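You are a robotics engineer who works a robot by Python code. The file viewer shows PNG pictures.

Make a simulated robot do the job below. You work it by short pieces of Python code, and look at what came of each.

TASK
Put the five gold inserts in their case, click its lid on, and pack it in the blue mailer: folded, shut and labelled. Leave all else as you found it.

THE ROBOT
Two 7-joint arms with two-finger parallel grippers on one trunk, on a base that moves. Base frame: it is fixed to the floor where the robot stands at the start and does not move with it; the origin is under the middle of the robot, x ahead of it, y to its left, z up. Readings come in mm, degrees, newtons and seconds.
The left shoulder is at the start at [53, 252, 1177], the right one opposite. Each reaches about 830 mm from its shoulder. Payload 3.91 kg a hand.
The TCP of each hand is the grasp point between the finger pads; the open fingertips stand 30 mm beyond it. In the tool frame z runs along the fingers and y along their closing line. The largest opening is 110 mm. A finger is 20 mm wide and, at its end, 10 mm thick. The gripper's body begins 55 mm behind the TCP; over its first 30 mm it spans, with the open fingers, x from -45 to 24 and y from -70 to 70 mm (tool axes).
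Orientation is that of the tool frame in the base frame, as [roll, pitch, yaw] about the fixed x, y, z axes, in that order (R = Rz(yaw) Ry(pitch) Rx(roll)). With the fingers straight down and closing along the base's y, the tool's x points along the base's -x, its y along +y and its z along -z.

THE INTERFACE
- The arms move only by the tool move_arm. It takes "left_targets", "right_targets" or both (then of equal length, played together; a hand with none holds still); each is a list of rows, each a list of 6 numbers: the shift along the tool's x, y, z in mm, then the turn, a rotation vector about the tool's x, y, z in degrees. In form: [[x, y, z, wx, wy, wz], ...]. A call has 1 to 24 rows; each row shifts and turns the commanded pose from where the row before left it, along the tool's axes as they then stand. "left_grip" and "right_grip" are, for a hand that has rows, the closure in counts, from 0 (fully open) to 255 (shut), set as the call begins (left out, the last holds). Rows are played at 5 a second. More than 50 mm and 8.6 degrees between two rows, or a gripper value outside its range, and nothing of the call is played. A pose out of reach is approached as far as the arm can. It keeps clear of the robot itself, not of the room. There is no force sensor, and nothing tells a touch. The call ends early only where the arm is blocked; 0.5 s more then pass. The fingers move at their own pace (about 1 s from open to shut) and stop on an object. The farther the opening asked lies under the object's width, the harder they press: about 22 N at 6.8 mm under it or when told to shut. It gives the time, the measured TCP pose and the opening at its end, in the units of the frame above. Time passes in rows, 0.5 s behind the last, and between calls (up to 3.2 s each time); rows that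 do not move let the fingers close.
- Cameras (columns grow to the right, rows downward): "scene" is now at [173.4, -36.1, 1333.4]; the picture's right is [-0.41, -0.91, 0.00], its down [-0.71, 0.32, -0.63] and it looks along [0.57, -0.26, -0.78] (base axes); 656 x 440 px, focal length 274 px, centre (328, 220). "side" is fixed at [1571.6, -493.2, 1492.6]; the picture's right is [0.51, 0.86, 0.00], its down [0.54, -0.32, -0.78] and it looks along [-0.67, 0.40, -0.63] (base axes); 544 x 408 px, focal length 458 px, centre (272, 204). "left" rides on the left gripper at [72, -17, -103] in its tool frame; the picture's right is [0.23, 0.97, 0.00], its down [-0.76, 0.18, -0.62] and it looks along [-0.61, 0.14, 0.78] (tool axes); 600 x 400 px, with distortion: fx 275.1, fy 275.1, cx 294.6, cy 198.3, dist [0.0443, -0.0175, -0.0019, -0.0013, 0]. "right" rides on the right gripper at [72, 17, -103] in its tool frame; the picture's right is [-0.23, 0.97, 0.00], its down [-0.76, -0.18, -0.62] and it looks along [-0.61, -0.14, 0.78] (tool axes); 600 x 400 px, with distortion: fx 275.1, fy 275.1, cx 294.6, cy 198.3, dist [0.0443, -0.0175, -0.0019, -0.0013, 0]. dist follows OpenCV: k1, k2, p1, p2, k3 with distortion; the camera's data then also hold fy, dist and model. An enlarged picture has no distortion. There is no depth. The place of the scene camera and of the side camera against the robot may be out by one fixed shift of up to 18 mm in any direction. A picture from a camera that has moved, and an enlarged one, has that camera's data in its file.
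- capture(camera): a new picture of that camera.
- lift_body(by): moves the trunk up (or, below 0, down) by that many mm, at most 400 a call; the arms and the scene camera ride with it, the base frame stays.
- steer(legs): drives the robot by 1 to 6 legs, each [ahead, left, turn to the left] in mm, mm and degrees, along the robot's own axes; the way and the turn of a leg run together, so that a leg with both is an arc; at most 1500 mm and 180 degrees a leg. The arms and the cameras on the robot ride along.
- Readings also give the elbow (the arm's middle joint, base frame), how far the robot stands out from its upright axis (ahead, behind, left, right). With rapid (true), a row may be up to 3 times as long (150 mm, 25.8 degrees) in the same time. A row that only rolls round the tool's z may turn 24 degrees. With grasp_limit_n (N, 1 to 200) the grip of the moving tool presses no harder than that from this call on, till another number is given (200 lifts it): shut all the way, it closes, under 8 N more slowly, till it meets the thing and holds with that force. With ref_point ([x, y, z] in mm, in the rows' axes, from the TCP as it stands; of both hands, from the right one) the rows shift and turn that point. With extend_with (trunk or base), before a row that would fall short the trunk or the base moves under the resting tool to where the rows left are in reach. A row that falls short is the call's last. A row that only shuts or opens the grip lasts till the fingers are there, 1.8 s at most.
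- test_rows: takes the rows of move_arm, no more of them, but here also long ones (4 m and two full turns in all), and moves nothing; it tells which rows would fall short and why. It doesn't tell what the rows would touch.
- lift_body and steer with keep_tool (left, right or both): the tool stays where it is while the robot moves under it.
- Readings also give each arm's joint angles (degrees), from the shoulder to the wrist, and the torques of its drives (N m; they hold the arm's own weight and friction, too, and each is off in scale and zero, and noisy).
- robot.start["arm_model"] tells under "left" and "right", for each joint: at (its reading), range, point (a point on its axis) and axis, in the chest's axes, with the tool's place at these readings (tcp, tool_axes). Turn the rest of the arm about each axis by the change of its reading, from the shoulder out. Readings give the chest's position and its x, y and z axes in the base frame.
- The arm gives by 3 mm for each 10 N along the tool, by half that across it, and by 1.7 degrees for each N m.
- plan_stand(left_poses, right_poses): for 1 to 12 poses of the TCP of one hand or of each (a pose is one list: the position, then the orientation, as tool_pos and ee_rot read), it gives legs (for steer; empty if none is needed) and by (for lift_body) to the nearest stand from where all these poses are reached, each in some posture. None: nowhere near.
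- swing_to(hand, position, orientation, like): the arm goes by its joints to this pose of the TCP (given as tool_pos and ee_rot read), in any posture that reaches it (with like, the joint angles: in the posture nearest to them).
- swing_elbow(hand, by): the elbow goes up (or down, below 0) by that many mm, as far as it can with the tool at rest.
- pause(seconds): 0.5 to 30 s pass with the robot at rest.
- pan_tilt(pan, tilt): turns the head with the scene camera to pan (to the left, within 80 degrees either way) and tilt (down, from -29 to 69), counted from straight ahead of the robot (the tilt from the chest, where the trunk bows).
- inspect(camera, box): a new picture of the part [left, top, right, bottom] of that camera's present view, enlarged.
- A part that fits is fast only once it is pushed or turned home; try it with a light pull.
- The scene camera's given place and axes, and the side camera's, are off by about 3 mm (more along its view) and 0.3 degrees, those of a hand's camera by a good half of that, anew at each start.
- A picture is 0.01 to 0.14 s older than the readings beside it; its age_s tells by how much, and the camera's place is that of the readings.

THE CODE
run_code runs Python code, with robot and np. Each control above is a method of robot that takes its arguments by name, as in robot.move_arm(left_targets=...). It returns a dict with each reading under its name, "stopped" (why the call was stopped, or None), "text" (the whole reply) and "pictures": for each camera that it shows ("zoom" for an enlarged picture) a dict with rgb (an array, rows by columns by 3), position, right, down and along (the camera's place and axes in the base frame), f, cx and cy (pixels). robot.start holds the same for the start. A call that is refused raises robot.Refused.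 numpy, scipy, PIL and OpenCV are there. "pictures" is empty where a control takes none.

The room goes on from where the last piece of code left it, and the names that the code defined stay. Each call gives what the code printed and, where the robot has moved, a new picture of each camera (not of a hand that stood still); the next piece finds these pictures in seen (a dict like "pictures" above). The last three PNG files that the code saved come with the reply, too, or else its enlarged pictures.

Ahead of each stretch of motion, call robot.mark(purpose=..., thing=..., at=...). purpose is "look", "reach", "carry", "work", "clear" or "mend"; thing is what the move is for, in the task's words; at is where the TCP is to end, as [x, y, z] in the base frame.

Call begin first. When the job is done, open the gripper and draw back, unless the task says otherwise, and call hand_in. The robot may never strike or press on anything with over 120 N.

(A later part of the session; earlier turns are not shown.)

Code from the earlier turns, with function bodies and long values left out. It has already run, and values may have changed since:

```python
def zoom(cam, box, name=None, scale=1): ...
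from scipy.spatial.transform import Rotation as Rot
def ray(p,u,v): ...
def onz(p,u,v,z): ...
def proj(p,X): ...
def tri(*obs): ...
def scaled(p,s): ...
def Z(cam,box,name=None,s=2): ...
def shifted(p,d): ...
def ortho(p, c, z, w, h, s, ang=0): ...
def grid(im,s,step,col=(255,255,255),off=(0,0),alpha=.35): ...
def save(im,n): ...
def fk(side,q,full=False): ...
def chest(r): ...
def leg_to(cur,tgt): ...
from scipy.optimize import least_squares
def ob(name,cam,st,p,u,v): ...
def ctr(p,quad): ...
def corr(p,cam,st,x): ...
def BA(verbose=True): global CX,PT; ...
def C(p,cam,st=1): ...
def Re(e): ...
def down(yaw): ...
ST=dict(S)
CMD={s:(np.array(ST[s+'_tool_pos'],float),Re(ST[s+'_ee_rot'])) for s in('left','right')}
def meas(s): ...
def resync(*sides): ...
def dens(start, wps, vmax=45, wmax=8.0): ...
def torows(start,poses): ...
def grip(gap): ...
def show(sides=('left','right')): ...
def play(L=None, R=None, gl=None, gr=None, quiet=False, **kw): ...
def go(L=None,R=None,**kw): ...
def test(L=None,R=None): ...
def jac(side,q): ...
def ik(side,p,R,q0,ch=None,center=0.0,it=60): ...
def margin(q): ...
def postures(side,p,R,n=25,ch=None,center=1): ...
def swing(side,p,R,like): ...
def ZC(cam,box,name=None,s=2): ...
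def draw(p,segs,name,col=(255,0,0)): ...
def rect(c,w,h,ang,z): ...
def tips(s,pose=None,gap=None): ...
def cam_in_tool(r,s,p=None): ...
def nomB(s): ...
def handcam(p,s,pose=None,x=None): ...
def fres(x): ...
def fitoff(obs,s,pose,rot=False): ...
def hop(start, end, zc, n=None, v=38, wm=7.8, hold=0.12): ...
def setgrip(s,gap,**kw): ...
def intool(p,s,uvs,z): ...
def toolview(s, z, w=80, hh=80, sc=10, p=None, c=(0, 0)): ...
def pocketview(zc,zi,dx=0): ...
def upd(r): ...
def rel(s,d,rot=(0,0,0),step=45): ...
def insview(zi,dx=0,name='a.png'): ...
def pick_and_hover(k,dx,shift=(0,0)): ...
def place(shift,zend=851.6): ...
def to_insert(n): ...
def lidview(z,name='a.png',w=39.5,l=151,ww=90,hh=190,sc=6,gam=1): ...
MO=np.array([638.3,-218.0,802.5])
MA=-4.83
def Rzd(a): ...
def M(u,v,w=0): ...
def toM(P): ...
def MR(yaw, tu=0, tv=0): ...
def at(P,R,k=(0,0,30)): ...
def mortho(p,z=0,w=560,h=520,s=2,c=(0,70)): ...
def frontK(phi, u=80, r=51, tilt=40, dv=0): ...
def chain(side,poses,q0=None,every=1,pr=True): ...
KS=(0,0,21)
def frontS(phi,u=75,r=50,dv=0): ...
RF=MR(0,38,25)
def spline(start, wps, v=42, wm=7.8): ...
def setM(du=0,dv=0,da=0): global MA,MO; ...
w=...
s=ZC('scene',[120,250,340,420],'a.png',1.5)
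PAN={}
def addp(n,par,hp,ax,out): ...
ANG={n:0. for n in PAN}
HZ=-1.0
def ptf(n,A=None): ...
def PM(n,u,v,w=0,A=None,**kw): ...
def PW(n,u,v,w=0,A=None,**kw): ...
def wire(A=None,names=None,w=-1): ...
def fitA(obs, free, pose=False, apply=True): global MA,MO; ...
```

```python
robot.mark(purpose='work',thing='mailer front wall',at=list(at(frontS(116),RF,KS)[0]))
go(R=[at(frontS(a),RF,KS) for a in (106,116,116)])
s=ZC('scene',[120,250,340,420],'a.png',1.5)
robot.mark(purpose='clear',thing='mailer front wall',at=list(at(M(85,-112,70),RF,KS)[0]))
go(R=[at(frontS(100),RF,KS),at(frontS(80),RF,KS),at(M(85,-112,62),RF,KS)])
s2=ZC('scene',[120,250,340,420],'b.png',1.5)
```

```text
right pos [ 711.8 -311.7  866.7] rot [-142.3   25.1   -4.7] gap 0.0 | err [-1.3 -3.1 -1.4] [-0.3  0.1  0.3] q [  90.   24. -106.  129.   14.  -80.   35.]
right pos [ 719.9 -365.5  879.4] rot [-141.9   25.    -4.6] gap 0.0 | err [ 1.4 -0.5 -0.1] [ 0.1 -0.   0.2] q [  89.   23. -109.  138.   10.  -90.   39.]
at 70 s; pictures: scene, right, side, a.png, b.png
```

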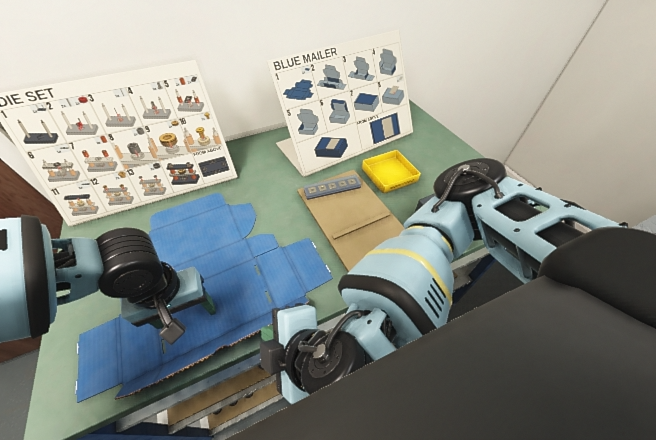

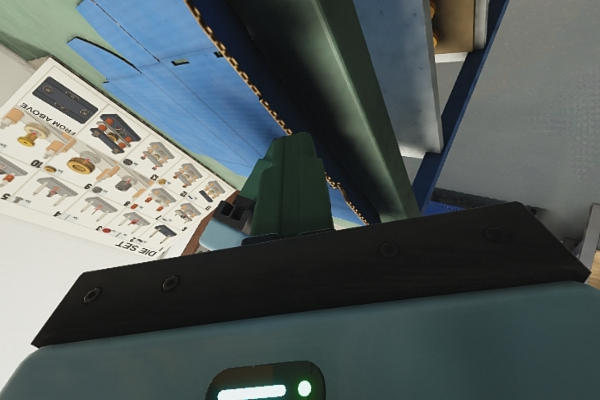

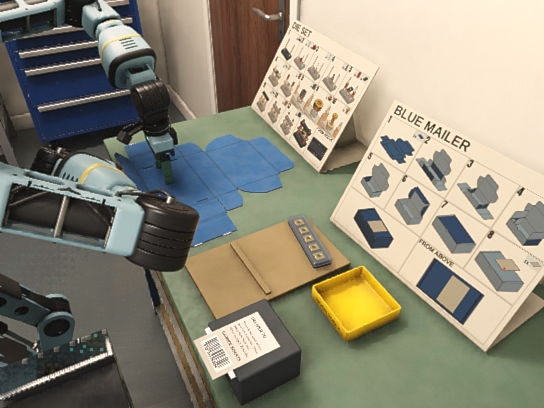

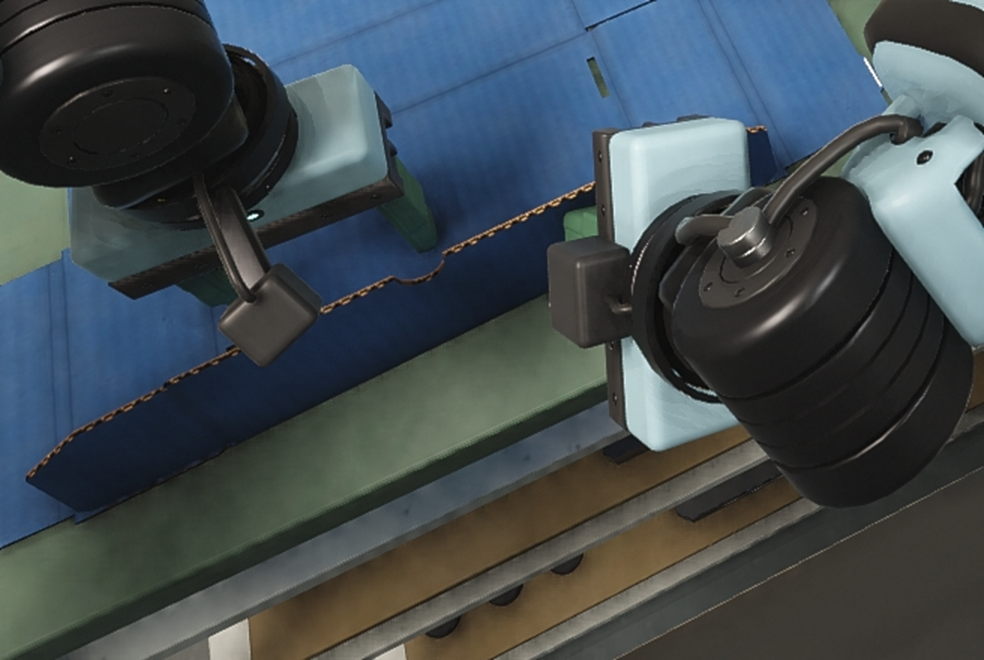

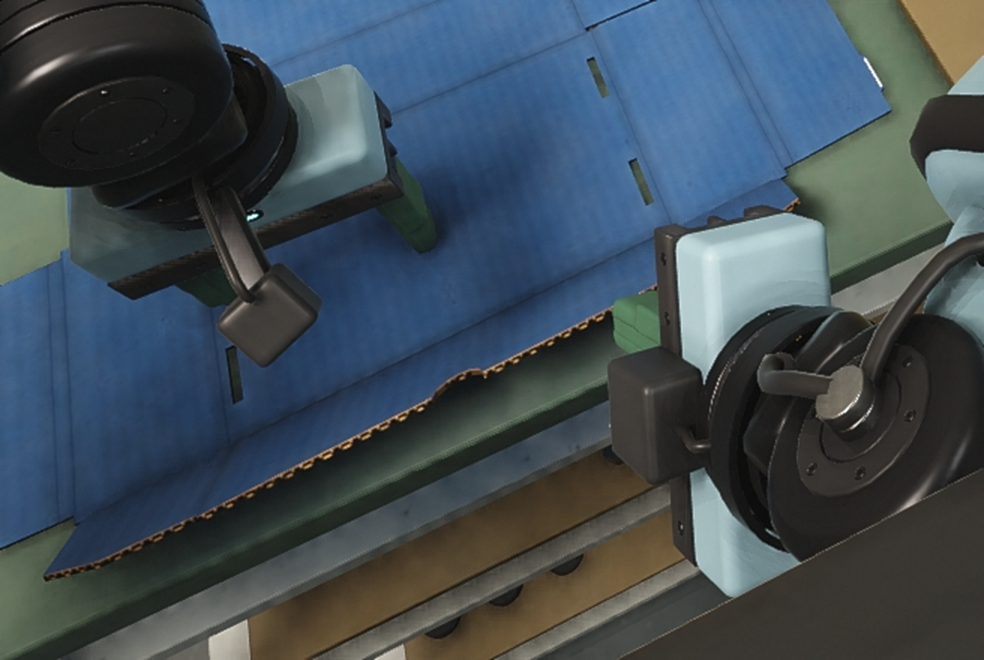

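```python
ANG['front']=55
fitA([(s2,'base',(101.8,35,0),(597,77)),(s2,'base',(101.8,-35,0),(641,181)),(s2,'base',(-101.8,-35,0),(235,374)),(s2,'inR',(239,-61,0),(890,111)),(s2,'outL',(-172,-67.5,0),(74,517)),
 (s2,'front',(-10.5,-129.5),(432,399)),(s2,'front',(10.5,-129.5),(484,376)),(s2,'feL',(-167.5,-112),(45,578)),(s2,'feR',(167.5,-112),(800,201))],['front','feL','feR'],True)
print(MO,MA)
fitA([(s,'front',(-10.5,-129.5),(390,278)),(s,'front',(10.5,-129.5),(443,255)),(s,'feL',(-167.5,-112),(28,477))],['front','feL'],False,False)
h=Z('right',[160,20,400,240],'a.png',1.5)
print(toM(CMD['right'][0]+CMD['right'][1]@np.array(KS)),PM('front',85,-129.5))
```

```text
{'front': 47.4, 'feL': -0.8, 'feR': -0.0} pose [-0.8  8.3  3.7] res [ 0.8 -0.4 -0.1 -0.3 -0.5 -1.5  1.  -0.4  0.   1.4  0.5  0.4 -0.9 -0.2 -0.6  0.3 -0.1  0. ]
[ 636.9 -224.6  802.5] -0.936185083158779
{'front': 98.8, 'feL': -0.2} pose [] res [ 1.8 -0.3 -0.7  0.1 -1.8 -0.1]
[  77.8 -125.6   62. ] [  85.  -108.4   46. ]
at 70 s; pictures: a.png
```

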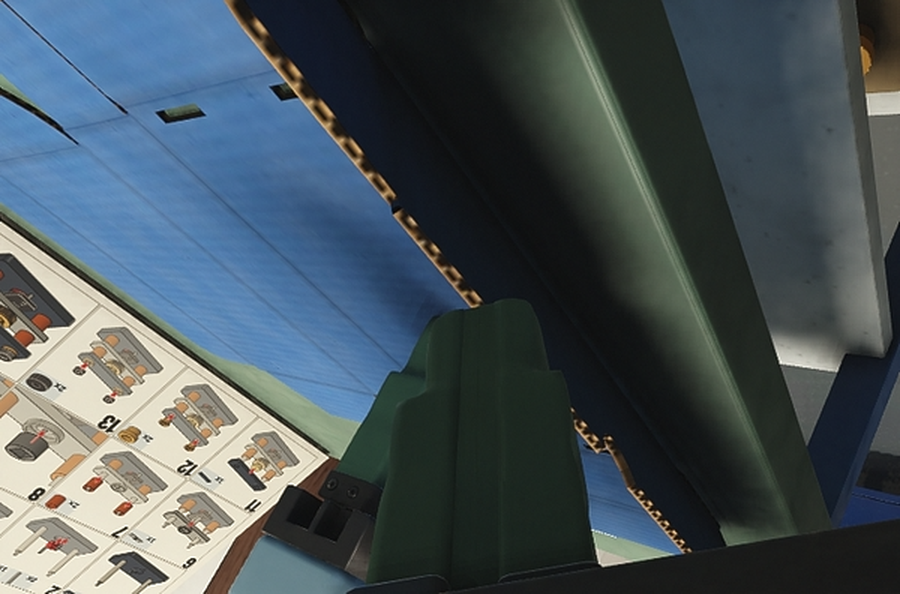

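```python
RH=MR(-90); RF=MR(0,38,25)
p,R=CMD['left']
robot.mark(purpose='reach',thing='blue mailer',at=list(at(M(-10,42,-8),RH)[0]))
Lp=spline(CMD['left'],[(p+[0,0,18],R),at(M(-10,42,16),RH),at(M(-10,42,4),RH)],v=20)+[at(M(-10,42,-3),RH),at(M(-10,42,-8),RH)]
Rp=spline(CMD['right'],[at(M(75,-128,45),RF,KS),at(frontS(44),RF,KS)],v=10)
play(L=Lp[:1],R=None,quiet=True) if False else None
play(L=Lp,R=Rp,gl=110)
print(ST['left_joint torques'])
robot.mark(purpose='work',thing='mailer front wall',at=list(at(frontS(116),RF,KS)[0]))
go(R=[at(frontS(a),RF,KS) for a in (60,75,90,103,116)])
s=ZC('scene',[120,250,340,420],'a.png',1.5); print(ST['right_joint torques'])
draw(s,wire(dict(ANG,front=112)),'a.png')
```

```text
left pos [ 628.4 -182.9  833.4] rot [-179.9    0.3  -91. ] gap 109.9 | err [ 0.8 -0.4  8.9] [ 0.3 -0.1 -0.1] q [ 115.   17. -121.   87.   94.  -60.   72.]
right pos [ 717.  -350.8  843.2] rot [-141.8   25.    -0.8] gap 0.0 | err [ 0.2 -0.4  0.3] [ 0.2 -0.   0.1] q [  87.   25. -112.  132.    6.  -80.   36.]
[11.38, -0.77, 2.8, -1.53, -0.58, 0.94, 0.08]
right pos [ 718.2 -297.1  868.8] rot [-142.3   25.1   -1.1] gap 0.0 | err [ 0.5 -1.9  0.7] [-0.3  0.1 -0. ] q [  94.   26. -107.  128.   16.  -73.   32.]
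[15.35, 0.0, 9.48, 3.24, -1.18, 0.03, 0.02]
at 73 s; pictures: scene, right, left, side, a.png
```

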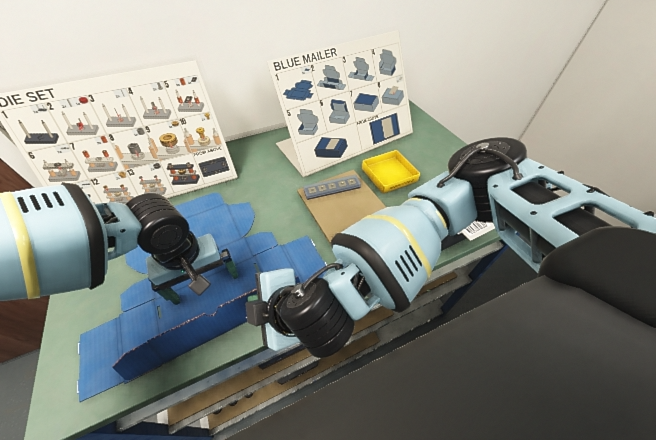

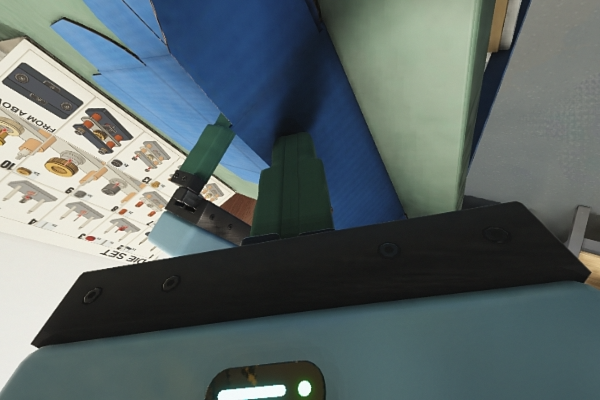

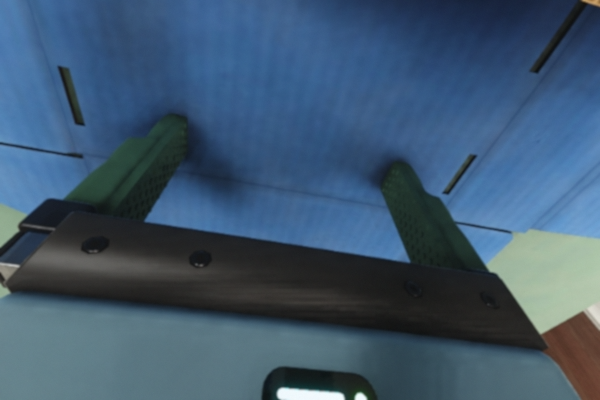

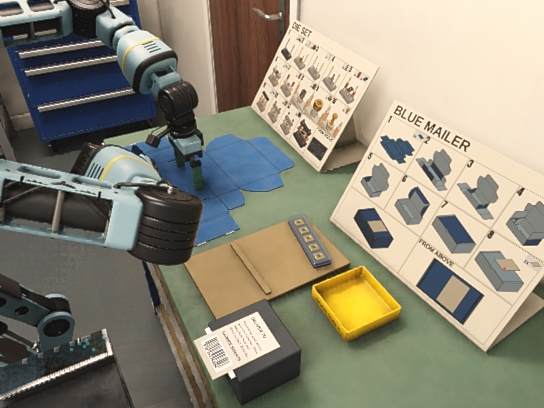

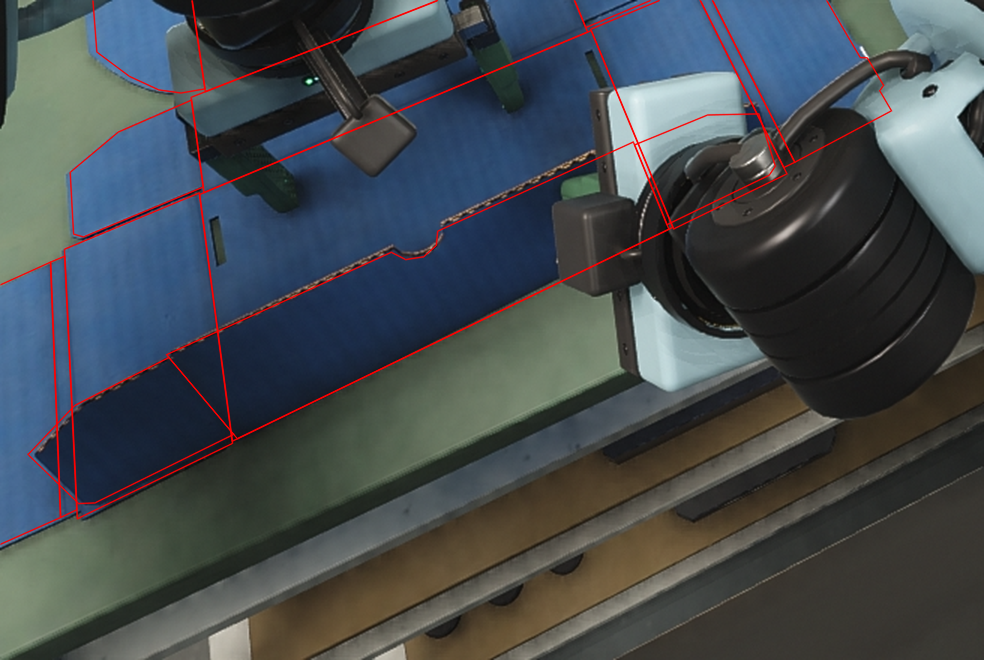

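```python
go(R=[at(frontS(a),RF,KS) for a in (126,137,148)])
s=ZC('scene',[120,250,340,420]); print(ST['right_joint torques'])
draw(s,wire(dict(ANG,front=145)),'a.png')
```

```text
right pos [ 717.7 -273.   858.7] rot [-142.1   25.1   -0.9] gap 0.0 | err [-0.4 -3.1  3.7] [-0.1  0.1  0.1] q [  93.   26. -107.  123.   16.  -68.   30.]
[14.86, 0.81, 8.67, 0.45, -1.1, -0.38, 0.03]
at 75 s; pictures: scene, right, side, a.png
```

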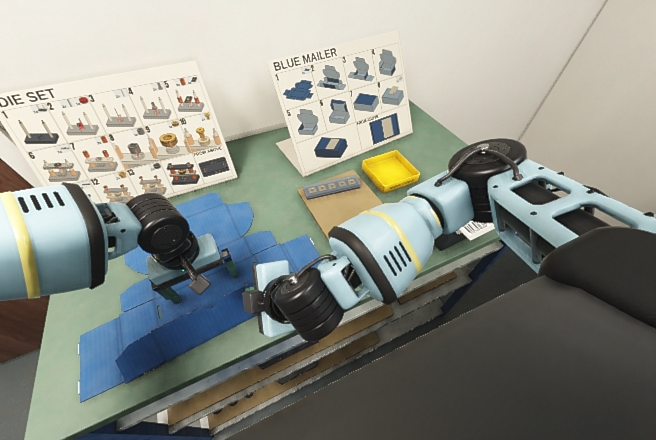

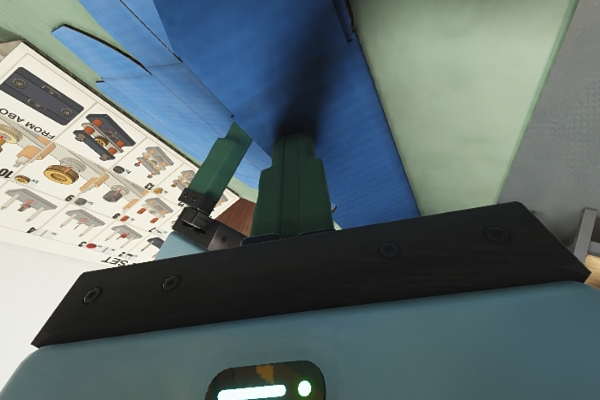

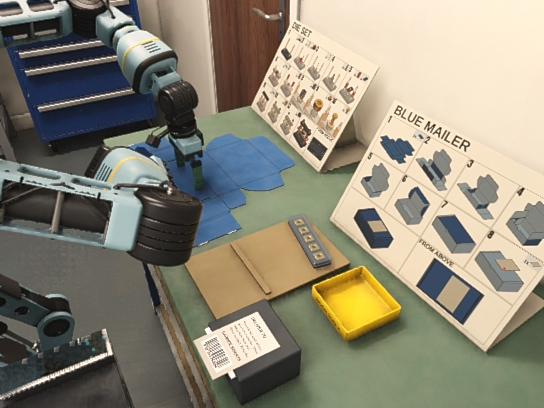

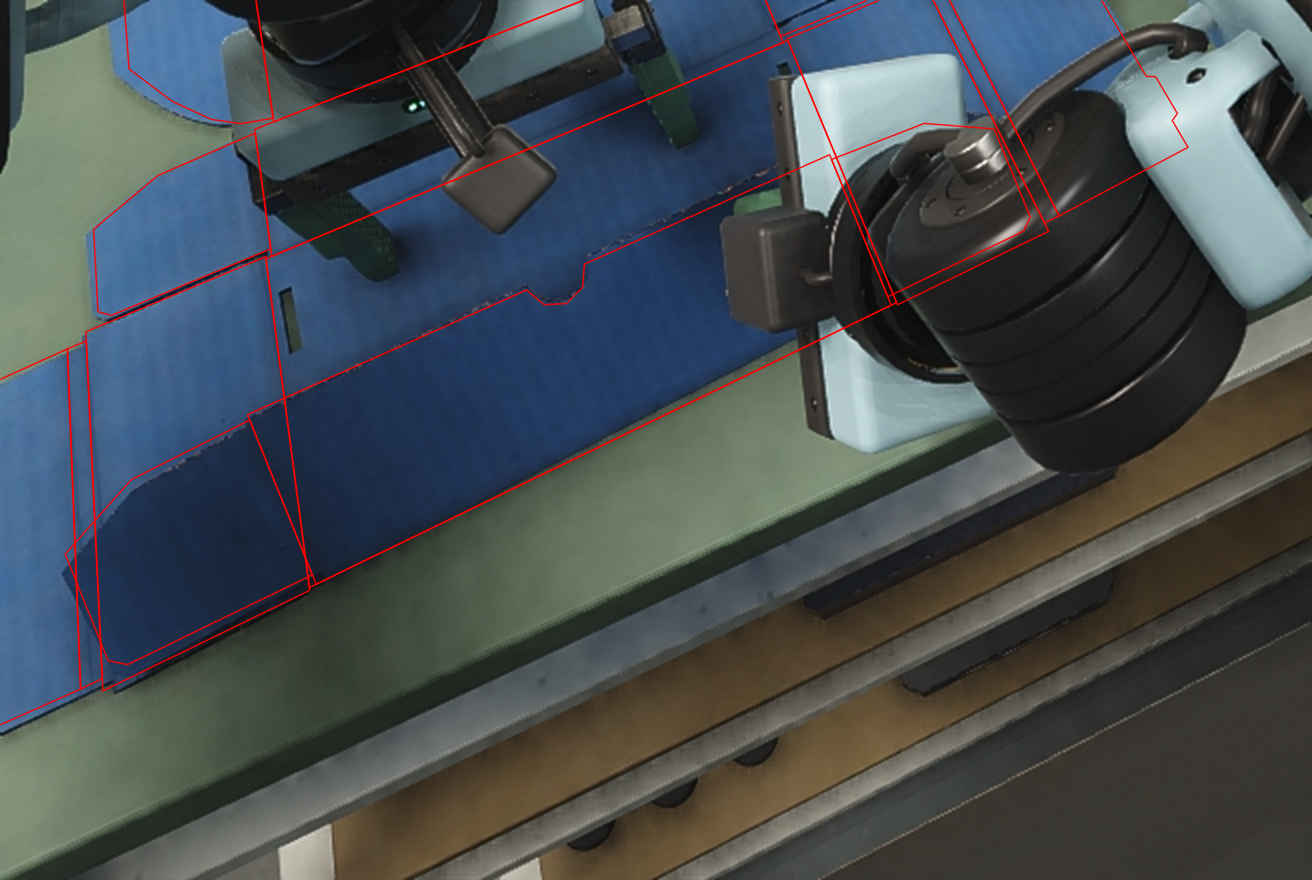

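```python
ANG['front']=140
fitA([(s,'base',(-101.8,35,0),(290,320)),(s,'outL',(-172,-67.5,0),(115,690)),(s,'beL',(-167.5,112,0),(87,235)),(s,'base',(105.3,68,0),(777,28)),
 (s,'front',(-10.5,-129.5),(527,286)),(s,'front',(10.5,-129.5),(586,258)),(s,'feL',(-167.5,-112),(63,570))],['front','feL'],True)
robot.mark(purpose='clear',thing='mailer front wall',at=list(at(M(85,-100,82),RF,KS)[0]))
go(R=[at(frontS(128),RF,KS),at(frontS(105),RF,KS),at(frontS(84),RF,KS),at(M(80,-106,62),RF,KS)])
s2=ZC('scene',[120,250,340,420],'b.png',1.5)
```

```text
{'front': 137.0, 'feL': -4.2} pose [1.8 3.  1.8] res [ 0.5  0.  -0.2  0.3  0.1 -0.2 -0.6 -0.1  0.4  0.   0.   0.1 -0.2 -0.1]
right pos [ 727.8 -339.4  878.8] rot [-141.8   25.2   -0.9] gap 0.0 | err [ 0.7  0.1 -0.7] [ 0.2  0.2 -0. ] q [  92.   27. -109.  136.   12.  -80.   35.]
at 76 s; pictures: scene, right, side, b.png
```

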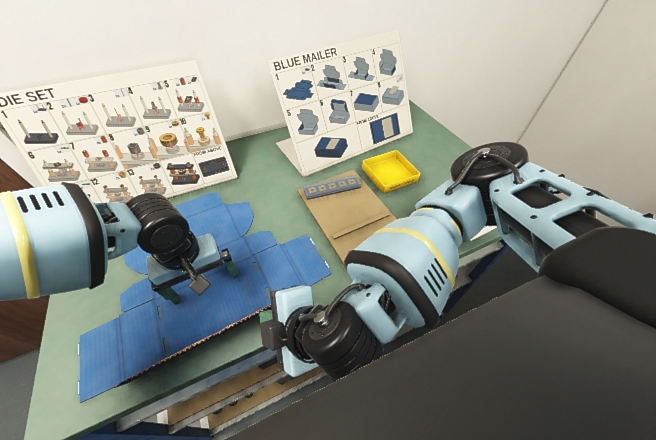

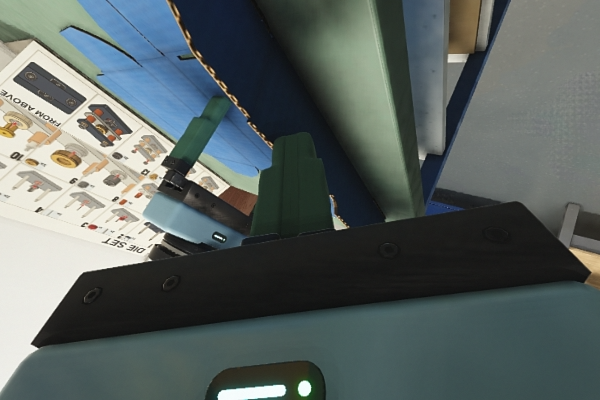

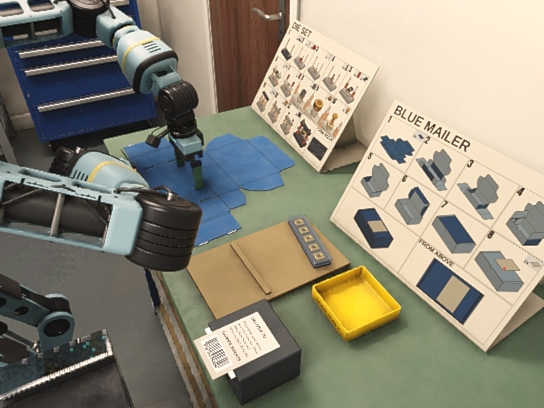

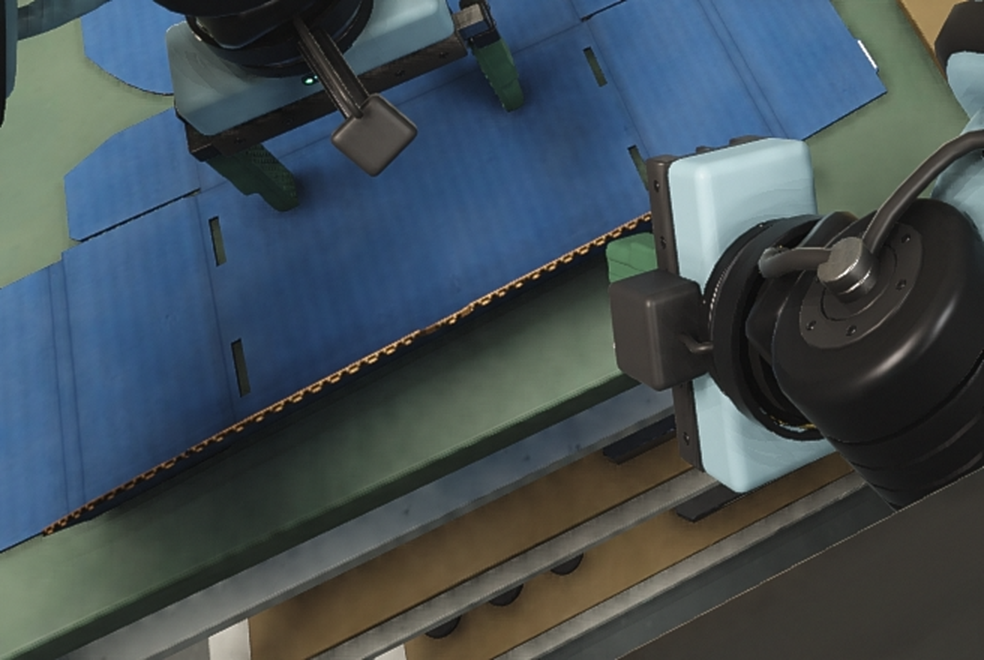

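```python
ANG['front']=75;ANG['feL']=0
fitA([(s2,'base',(101.8,35,0),(595,66)),(s2,'base',(-101.8,35,0),(217,241)),(s2,'base',(-101.8,-35,0),(241,367)),(s2,'inR',(239,-61,0),(886,92)),
 (s2,'front',(-10.5,-129.5),(419,334)),(s2,'front',(10.5,-129.5),(474,305)),(s2,'feL',(-167.5,-112),(45,533))],['front','feL'],True)
print(MO,MA,toM(CMD['right'][0]+CMD['right'][1]@np.array(KS)),PM('front',85,-129.5))
h=Z('right',[160,20,400,240]); H=handcam(h,'right',CMD['right']); draw(H,wire(),'a.png')
```

```text
{'front': 70.1, 'feL': -0.5} pose [-0.   0.4  0.2] res [ 0.2 -0.   0.5 -0.1  0.2  0.   0.8 -1.   1.3 -0.8 -1.8  1.  -1.3  0.4]
[ 638.7 -221.3  802.5] 1.064413176461749 [  79.7 -106.6   62. ] [ 85.  -87.   58.6]
at 76 s; pictures: a.png
```

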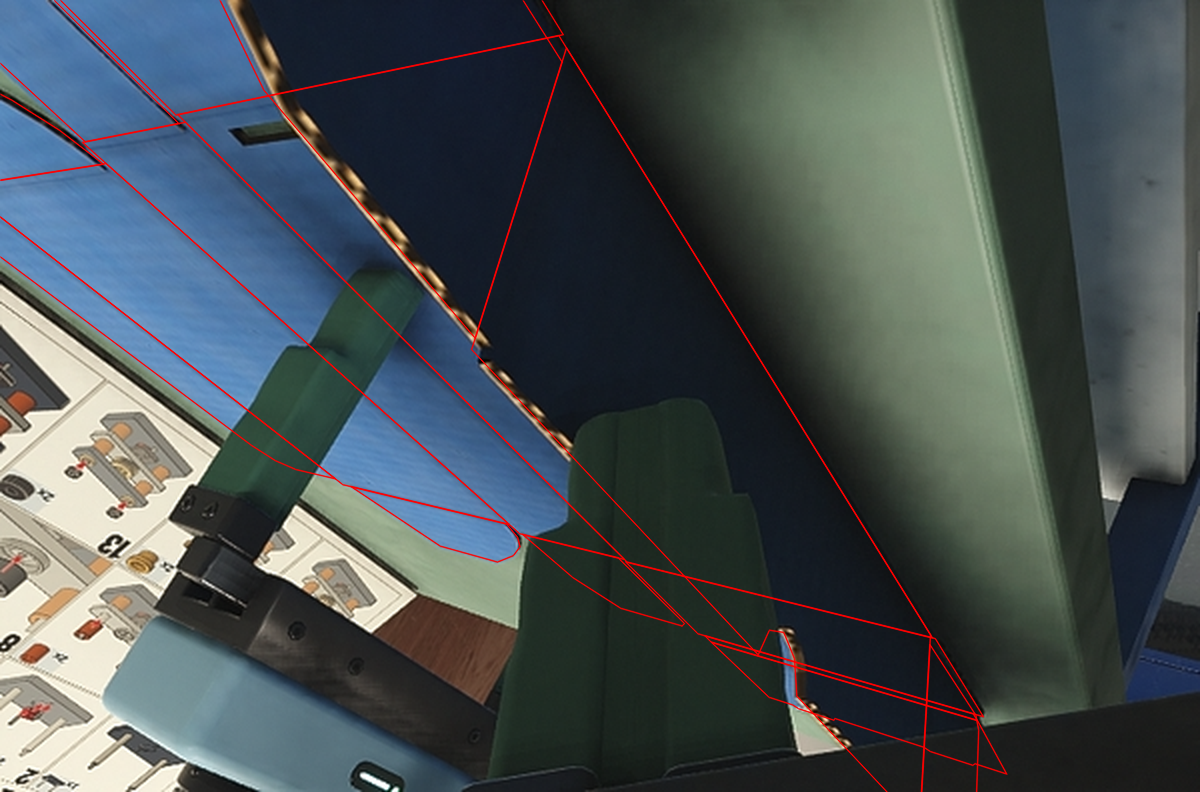

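```python
print(ST['right_joint angles'],ST['right_joint torques'])
def Jw(side,q,k=(0,0,30)):
    p,T,P,Ax=fk(side,q,True); c,Cm=chest(ST); return Cm@np.cross(Ax,p+T@np.array(k)-P).T/1000
def gravreg(side,q):
    p,T,P,Ax=fk(side,q,True); c,Cm=chest(ST); g=Cm.T@np.array([0,0,9.81])
    cols=[]
    for pt,n in((P[3],3),(P[5],5),(p,7)):
        cols.append([np.cross(Ax[i],(pt-P[i])/1000)@g if i<n else 0 for i in range(7)])
    return np.array(cols).T
free=[([-27.7,128.2,29.1,103.6,109.1,-59.4,33.7],[14.2,4.85,6.95,-2.2,-.05,.15,.09]),([77,18,-119,132,-5,-92,43],[9.89,-.63,4.68,6.73,-.44,.17,.01]),(ST['right_joint angles'],ST['right_joint torques'])]
A_=np.vstack([gravreg('right',q) for q,t in free]);b_=np.hstack([t for q,t in free]); mg=np.linalg.lstsq(A_,b_,rcond=None)[0]
np.set_printoptions(precision=2); print(mg,(A_@mg-b_).reshape(-1,7))
for q,t in [([90,23,-107,131,13,-83,36],[15.03,.01,9.48,4.28,-1.3,.02,.06]),([94,26,-107,128,16,-73,32],[15.35,0,9.48,3.24,-1.18,.03,.02]),([93,26,-107,123,16,-68,30],[14.86,.81,8.67,.45,-1.1,-.38,.03])]:
    r=np.array(t)-gravreg('right',q)@mg; W=np.array([.5,.5,1,1,3,3,3]); print(r,np.linalg.lstsq(Jw('right',q).T*W[:,None],r*W,rcond=None)[0])
np.set_printoptions(precision=1)
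```

```text
[92.5, 27.1, -109.2, 135.9, 12.2, -80.2, 35.2] [11.89, -0.42, 6.31, 4.39, -0.44, 0.12, 0.05]
[2.5  2.02 0.4 ] [[ 0.36  1.03  0.11 -0.23  0.05 -0.15 -0.09]
 [-0.84 -0.96  0.23 -1.13 -0.07 -0.22 -0.01]
 [ 0.06  0.07 -0.01 -0.53 -0.08 -0.1  -0.05]]
[ 2.81  0.84  2.88  0.43 -0.78  0.01  0.06] [-0.04  1.02  5.45]
[ 2.26  0.48  2.45 -0.14 -0.68 -0.02  0.02] [-0.14  1.62  4.04]
[ 1.33  1.33  1.43 -2.92 -0.62 -0.45  0.03] [-1.1   7.22 -2.36]
at 76 s; pictures: none, as the robot has not moved
```

```python
M_now=(MO.copy(),MA)
MO2=np.array([634.0,-296.0,802.5]);MA2=-3.7
def withM(m):
    global MO,MA
    MO,MA=m[0].copy(),m[1]
withM((MO2,MA2))
def backS(th,u=97,r=52,off=14):
    a=np.radians(th); return M(u,66.5+r*np.cos(a)+off*np.sin(a),-1+r*np.sin(a)-off*np.cos(a))
for yaw,tv in((180,75),):
    RB=MR(yaw,0,tv); print('x',RB[:,0],'z',RB[:,2])
    for th in(53,135):
        w=at(backS(th),RB,KS); print(th,w[0])
        for q,P in postures('right',*w,n=16): print(np.round(q),round(margin(q)),'elbow',P[3],'wrist',P[5])
for yaw in (180,0):
    print('left',yaw)
    w=[at(M(50,-100,90),MR(yaw,20)),at(M(50,-74,20),MR(yaw,20)),at(M(50,-66,155),MR(yaw,0)),at(M(60,-54,-15),MR(yaw,25))]
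    q0=np.array(ST['left_joint angles']);q0[6]+=(-90 if yaw==180 else 90)
    print(chain('left',w,q0))
withM(M_now)
```

```text
x [-0.3  0.   1. ] z [-1.   0.1 -0.3]
53 [ 758.1 -194.8  840. ]
[  79.   34.  -88.   78.  -23.   41. -106.] 57 elbow [1116.7 -427.5 1014.6] wrist [ 941.2 -206.7  889.2]
[ 71.  33. -75.  78. -38.  44. -97.] 56 elbow [1111.  -445.6  985.9] wrist [ 941.2 -206.7  889.2]
[ 56.  26. -47.  78. -66.  57. -84.] 49 elbow [1074.8 -482.3  927.4] wrist [ 941.2 -206.7  889.2]
[ 52.  22. -39.  78. 107. -62.  99.] 45 elbow [1056.7 -492.   911.7] wrist [ 941.2 -206.7  889.2]
[  92.   33. -109.   78.    5.   39. -124.] 38 elbow [1111.9 -397.6 1061.4] wrist [ 941.2 -206.7  889.2]
[ 105.   25. -135.   78. -141.  -44.   34.] 12 elbow [1080.8 -362.4 1116.2] wrist [ 941.2 -206.7  889.2]
135 [ 753.6 -264.   853.6]
[ 65.  41. -73.  97. -46.  36. -89.] 47 elbow [1147.9 -486.4  982.4] wrist [ 936.7 -275.9  902.8]
[ 51.  36. -52.  97. -66.  47. -78.] 47 elbow [1121.2 -521.4  933.4] wrist [ 936.7 -275.9  902.8]
[  78.   43.  -91.   97.  -24.   30. -105.] 47 elbow [1155.5 -456.5 1024.3] wrist [ 936.7 -275.9  902.8]
[ 41.  27. -36.  97. 101. -59. 107.] 47 elbow [1081.3 -548.5  895.3] wrist [ 936.7 -275.9  902.8]
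[ 53.  37. -56.  97. 117. -44. 101.] 47 elbow [1127.9 -515.   942.4] wrist [ 936.7 -275.9  902.8]
[ 106.   34. -133.   97. -140.  -34.   25.] 14 elbow [1122.7 -385.7 1123.3] wrist [ 936.7 -275.9  902.8]
left 180
0 [ 124.    4. -114.  137.   66.  -81.   48.] 0.0 elbow [-173.   -5.  425.] wrist [  50. -175.  297.]
1 [ 111.    7. -119.  129.   53.  -82.   41.] 0.0 elbow [-193.   -3.  347.] wrist [  50. -149.  227.]
2 [123.  18. -99. 124.  95. -80.  16.] 0.0 elbow [-250.  -13.  426.] wrist [ 50. -66. 375.]
3 [ 103.    7. -120.  123.   43.  -85.   39.] 0.0 elbow [-190.   -9.  302.] wrist [  60. -147.  184.]
(array([ 102.9,    6.8, -120.4,  123. ,   42.8,  -85.1,   38.8]), np.float64(0.0), 7)
left 0
0 [  58.   18.  -70.  140.   26. -115.  172.] 47.2 elbow [-254. -139.  113.] wrist [   9. -161.  273.]
1 [  55.   16.  -74.  130.   18. -115.  172.] 8.2 elbow [-240. -153.  100.] wrist [  43. -147.  223.]
2 [  79.   16.  -60.  122.   72. -115.  172.] 53.9 elbow [-245.  -53.  207.] wrist [ 23. -35. 358.]
3 [  37.    9.  -63.  123.   -5. -111.  152.] 0.0 elbow [-206. -236.   55.] wrist [  60. -147.  184.]
(array([  37.5,    9.2,  -63.4,  123.1,   -5.4, -110.5,  152.4]), np.float64(53.9), 0)
at 76 s; pictures: none, as the robot has not moved
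```

```python
RP=MR(180)
p,R=CMD['left']
Lp=spline(CMD['left'],[(p+[0,0,55],R),at(M(10,5,90),MR(-115)),at(M(50,-70,95),MR(-178)),at(M(50,-70,60),RP)],v=35)
Lp+=dens(Lp[-1],[at(M(50,-70,12),RP)+(25,),at(M(50,-69,-0.5),RP)+(7,)])
print(len(Lp),chain('left',Lp,every=4))
RS=MR(-90-4.7,0,70)
Rp=spline(CMD['right'],[at(M(130,-125,95),MR(-15,28,35),KS),at(M(215,-60,95),MR(-60,10,55),KS),at(M(205,30,62),RS,KS)])
print(len(Rp),chain('right',Rp,every=3))
qq=chain('right',Rp,pr=False)[0]
withM((np.array([636,-256,802.5]),-3.7))
print(chain('right',[at(backS(th,r=r),MR(-90,0,70),KS) for th,r in((31,107),(45,115),(60,105),(75,85),(90,60),(115,54),(138,54))],qq))
withM(M_now)
print(test(L=[Lp[min(i,len(Lp)-1)] for i in range(1,22,2)],R=[Rp[min(i,len(Rp)-1)] for i in range(1,22,2)]))
```

```text
0 [ 113.   21. -112.   90.   90.  -68.   72.] 0.0 elbow [-276.  -66.  362.] wrist [ -9.  37. 245.]
4 [111.  23. -99. 100.  87. -80.  52.] 0.0 elbow [-283.  -68.  359.] wrist [ 13.  -2. 306.]
8 [111.  21. -98. 105.  86. -82.  29.] 0.0 elbow [-271.  -65.  357.] wrist [ 33. -38. 313.]
12 [ 107.   17. -100.  107.   81.  -80.    7.] 0.0 elbow [-253.  -64.  337.] wrist [ 50. -70. 280.]
16 [  98.   17. -101.  103.   73.  -79.    5.] 0.0 elbow [-251.  -73.  287.] wrist [ 50. -69. 219.]
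17 (array([  98.4,   16.8, -100.9,  103.1,   73. ,  -78.9,    4.7]), np.float64(0.0), 33)
0 [  90.   35. -103.  139.   16.  -74.   34.] 0.0 elbow [ 478. -194.  253.] wrist [ 173. -233.  225.]
3 [ 84.  52. -90. 140.  35. -54.  31.] 0.0 elbow [ 549. -264.  263.] wrist [ 248. -200.  245.]
6 [ 81.  61. -83. 132.  66. -39.  20.] 0.0 elbow [ 579. -305.  279.] wrist [ 312. -154.  240.]
9 [ 76.  60. -75. 117. 101. -40.   3.] 0.0 elbow [ 577. -310.  267.] wrist [360. -96. 219.]
12 [ 69.  52. -64.  99. 120. -52.   0.] 0.0 elbow [ 549. -293.  226.] wrist [389. -33. 182.]
15 [ 65.  38. -53.  76. 126. -67.   7.] 0.0 elbow [ 495. -261.  182.] wrist [403.  30. 134.]
16 (array([ 65.1,  38.5, -53.2,  76.2, 125.9, -67.2,   6.8]), np.float64(0.0), 3)
0 [ 73.  16. -53.  50. 119. -65.  -0.] 0.0 elbow [ 397. -119.  179.] wrist [295. 165. 114.]
1 [ 72.  19. -52.  59. 116. -64.   7.] 0.0 elbow [ 415. -124.  179.] wrist [295. 158. 143.]
2 [ 69.  24. -51.  70. 114. -61.  13.] 0.0 elbow [ 439. -141.  171.] wrist [295. 131. 155.]
3 [ 65.  27. -51.  79. 112. -58.  16.] 0.0 elbow [ 456. -161.  159.] wrist [295. 102. 150.]
4 [ 61.  28. -50.  82. 111. -56.  16.] 0.0 elbow [ 463. -178.  147.] wrist [295.  80. 131.]
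5 [ 58.  30. -50.  88. 109. -54.  17.] 0.0 elbow [ 475. -194.  140.] wrist [295.  56. 126.]
6 [ 55.  32. -50.  92. 108. -52.  18.] 0.0 elbow [ 482. -209.  134.] wrist [295.  36. 118.]
(array([ 54.9,  31.8, -50.3,  91.5, 107.5, -52.2,  17.8]), np.float64(0.0), 39)
every row is in reach
at 76 s; pictures: scene, side
```

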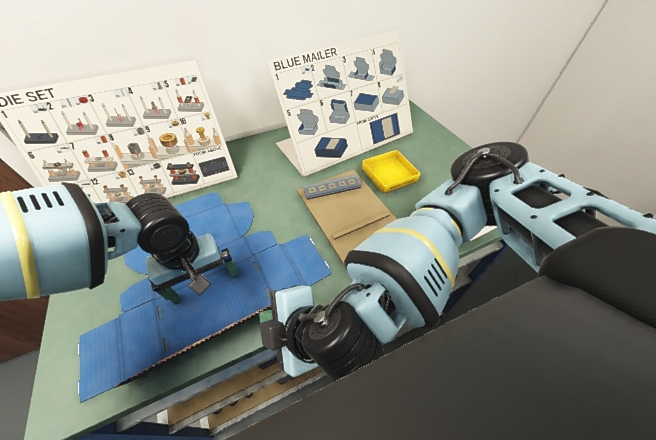

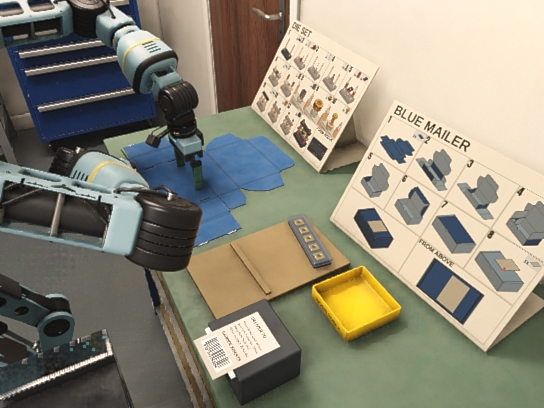

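```python
MF=(np.array([636,-256,802.5]),-3.7)
withM(MF); RS=MR(-90,0,70); preR=at(M(200,160,75),RS,KS); withM(M_now)
Rp=spline(CMD['right'],[at(M(130,-125,100),MR(-15,28,35),KS),at(M(215,-50,105),MR(-60,10,55),KS),preR])
print(len(Rp),chain('right',Rp,every=5))
robot.mark(purpose='reach',thing='mailer front wall',at=list(Lp[-1][0]))
play(L=Lp[:13],R=Rp[:13],gl=50)
print(ST['right_elbow'])
```

```text
0 [  90.   34. -103.  139.   16.  -75.   34.] 0.0 elbow [ 477. -193.  254.] wrist [ 172. -233.  226.]
5 [ 83.  58. -84. 136.  55. -44.  25.] 0.0 elbow [ 571. -291.  277.] wrist [ 289. -169.  251.]
10 [ 75.  56. -70. 109. 109. -44.   0.] 0.0 elbow [ 566. -296.  255.] wrist [371. -60. 219.]
15 [ 73.  29. -51.  57. 124. -72.   1.] 0.0 elbow [ 451. -210.  195.] wrist [407.  92. 147.]
16 (array([ 73.1,  28.8, -51.3,  57. , 123.7, -71.6,   0.7]), np.float64(0.0), 3)
left pos [ 691.2 -290.4  890.3] rot [ 179.8   -0.2 -178.8] gap 50.6 | err [ 1.2 -0.  -2.2] [0.2 0.2 0.1] q [ 121.   13. -116.  107.   91.  -65.    8.]
right pos [ 866.2 -198.   900.6] rot [121.4  18.  -85.5] gap 0.0 | err [ 1.8  0.3 -2.2] [-0.1 -0.2  0.1] q [ 90.  51. -90.  92. 139. -43. -13.]
[1191.9, -458.3, 1088.8]
at 80 s; pictures: scene, right, left, side
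```

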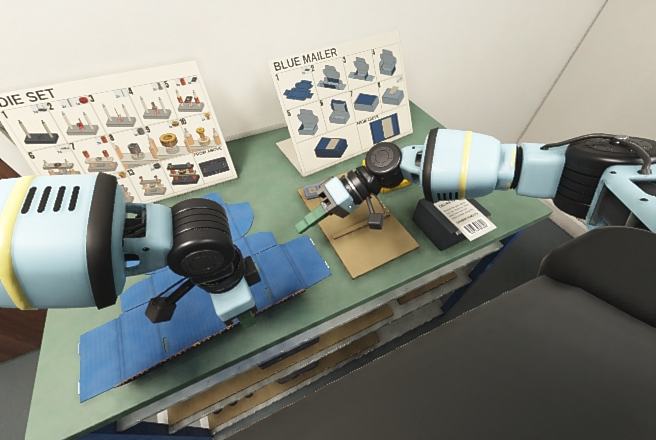

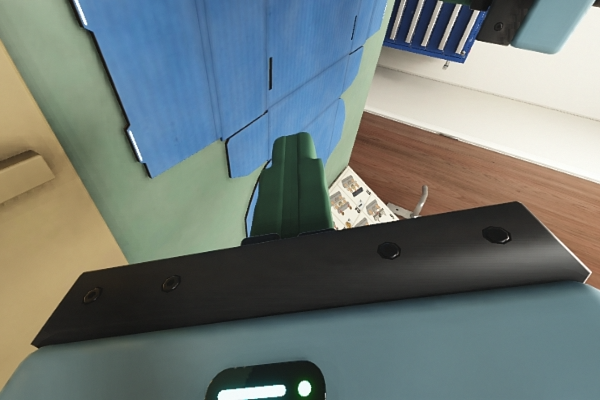

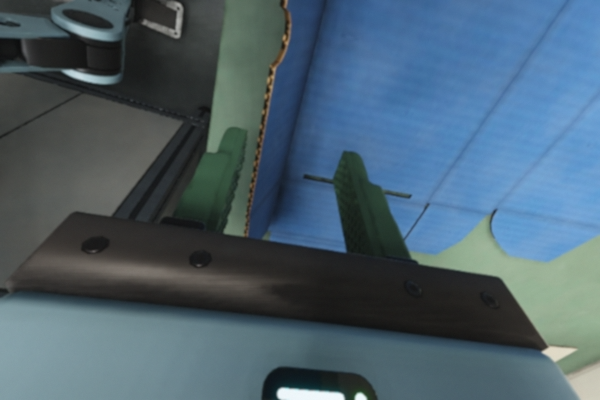

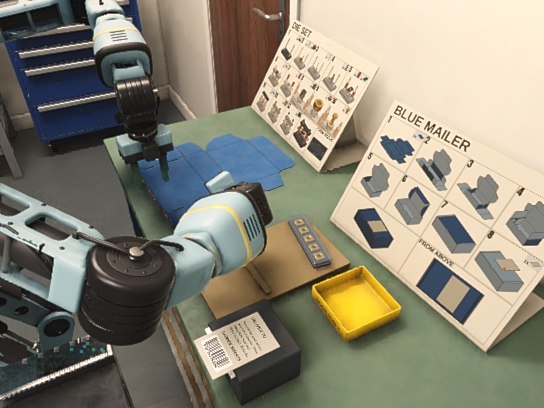

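```python
play(L=Lp[13:],R=Rp[13:])
setgrip('left',0)
print(ST['right_elbow'])
s=ZC('scene',[60,170,350,420]); draw(s,wire(dict(ANG,front=90)),'a.png')
```

```text
left pos [ 691.7 -289.7  833.2] rot [ 179.6    0.  -178.7] gap 50.7 | err [ 1.8 -0.3  1.2] [0.4 0.  0.2] q [ 114.   11. -120.  103.   84.  -61.    9.]
right pos [ 865.7 -111.   885.1] rot [109.7  -0.1 -93.6] gap 0.0 | err [ 0.1 -0.5  0.4] [-0.1  0.3  0.1] q [ 82.  32. -73.  56. 143. -65.  -7.]
left pos [ 691.6 -289.4  833.4] rot [ 179.5    0.1 -178.8] gap 2.7 | err [ 1.7 -0.   1.4] [ 0.5 -0.1  0.1] q [ 115.   11. -120.  103.   84.  -61.    9.]
[1108.3, -412.3, 1034.3]
at 82 s; pictures: scene, right, left, side, a.png
```

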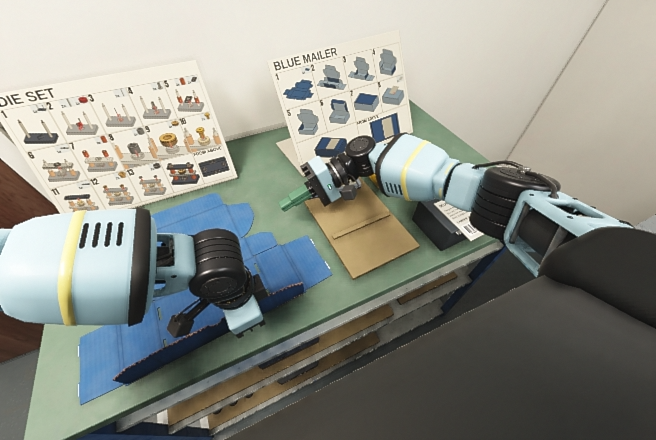

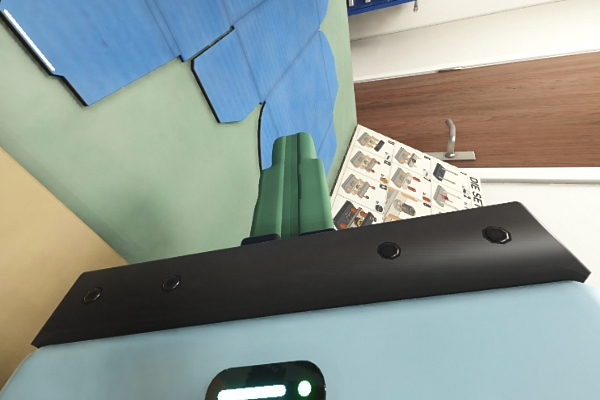

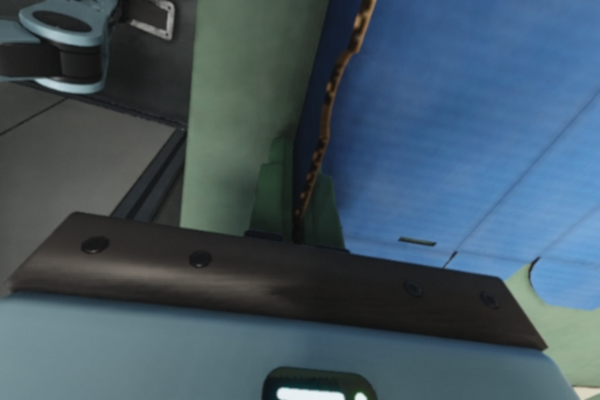

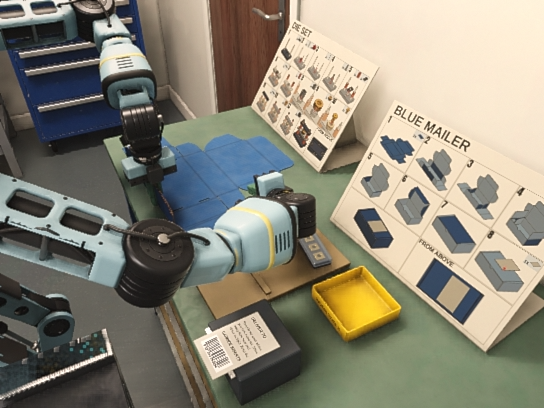

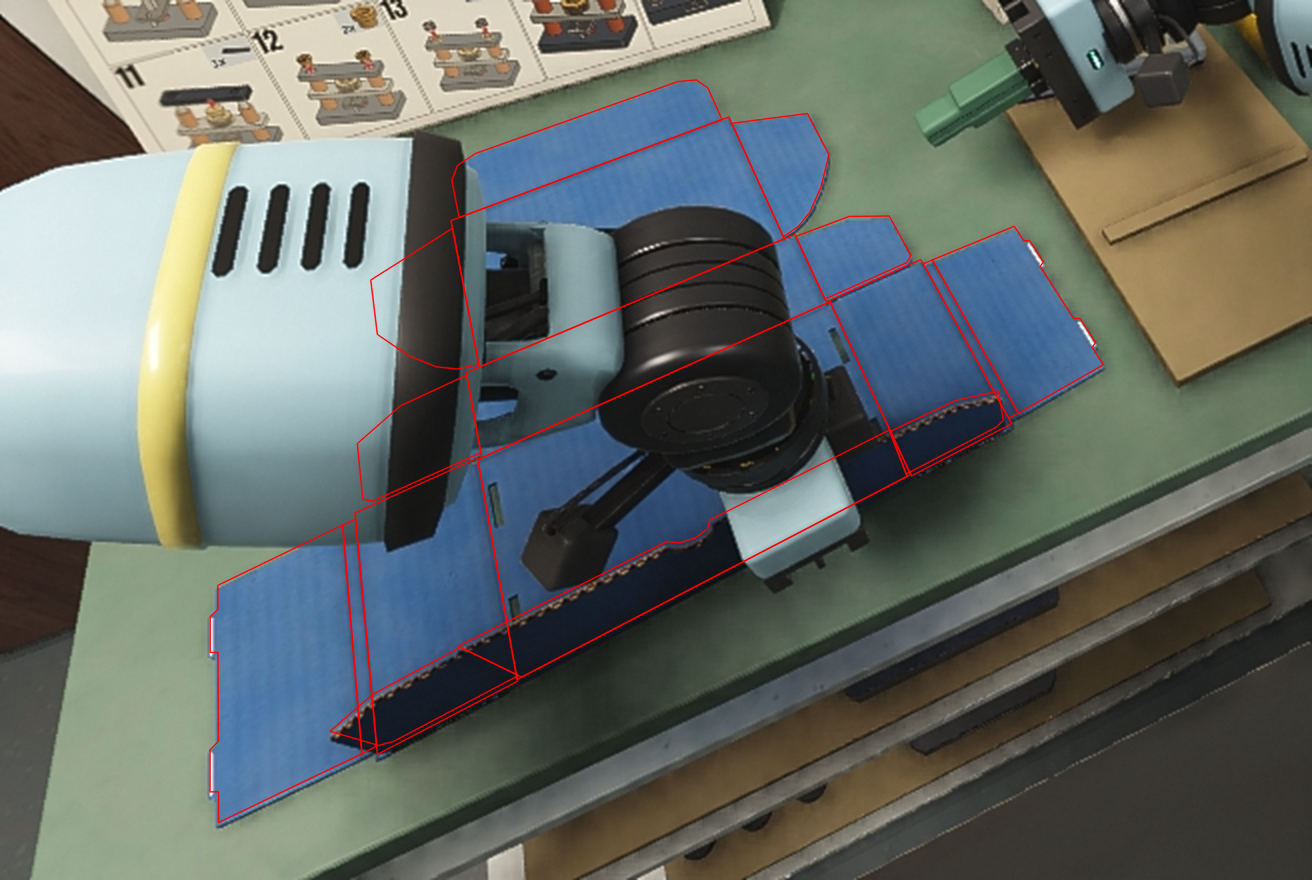

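```python
withM(MF)
robot.mark(purpose='work',thing='mailer back wall',at=list(at(M(50,-66.5,130),MR(180,-12,-12))[0]))
go(L=[at(M(47,-45,45),MR(183,-4,-3))+(25,),at(M(50,-66.5,130),MR(180,-12,-12))+(25,)])
h=Z('right',[120,0,480,240],'a.png',1.5); sd=ZC('side',[100,90,320,255],'b.png'); s=ZC('scene',[160,170,380,320],'c.png',1.5)
```

```text
left pos [ 678.  -318.9  960.3] rot [-168.4   12.   176.3] gap 2.6 | err [ 2.1  0.1 -0.9] [ 0.4 -0.   0.1] q [ 122.   25. -107.  114.  106.  -64.   -8.]
at 83 s; pictures: scene, left, side, a.png, b.png, c.png
```

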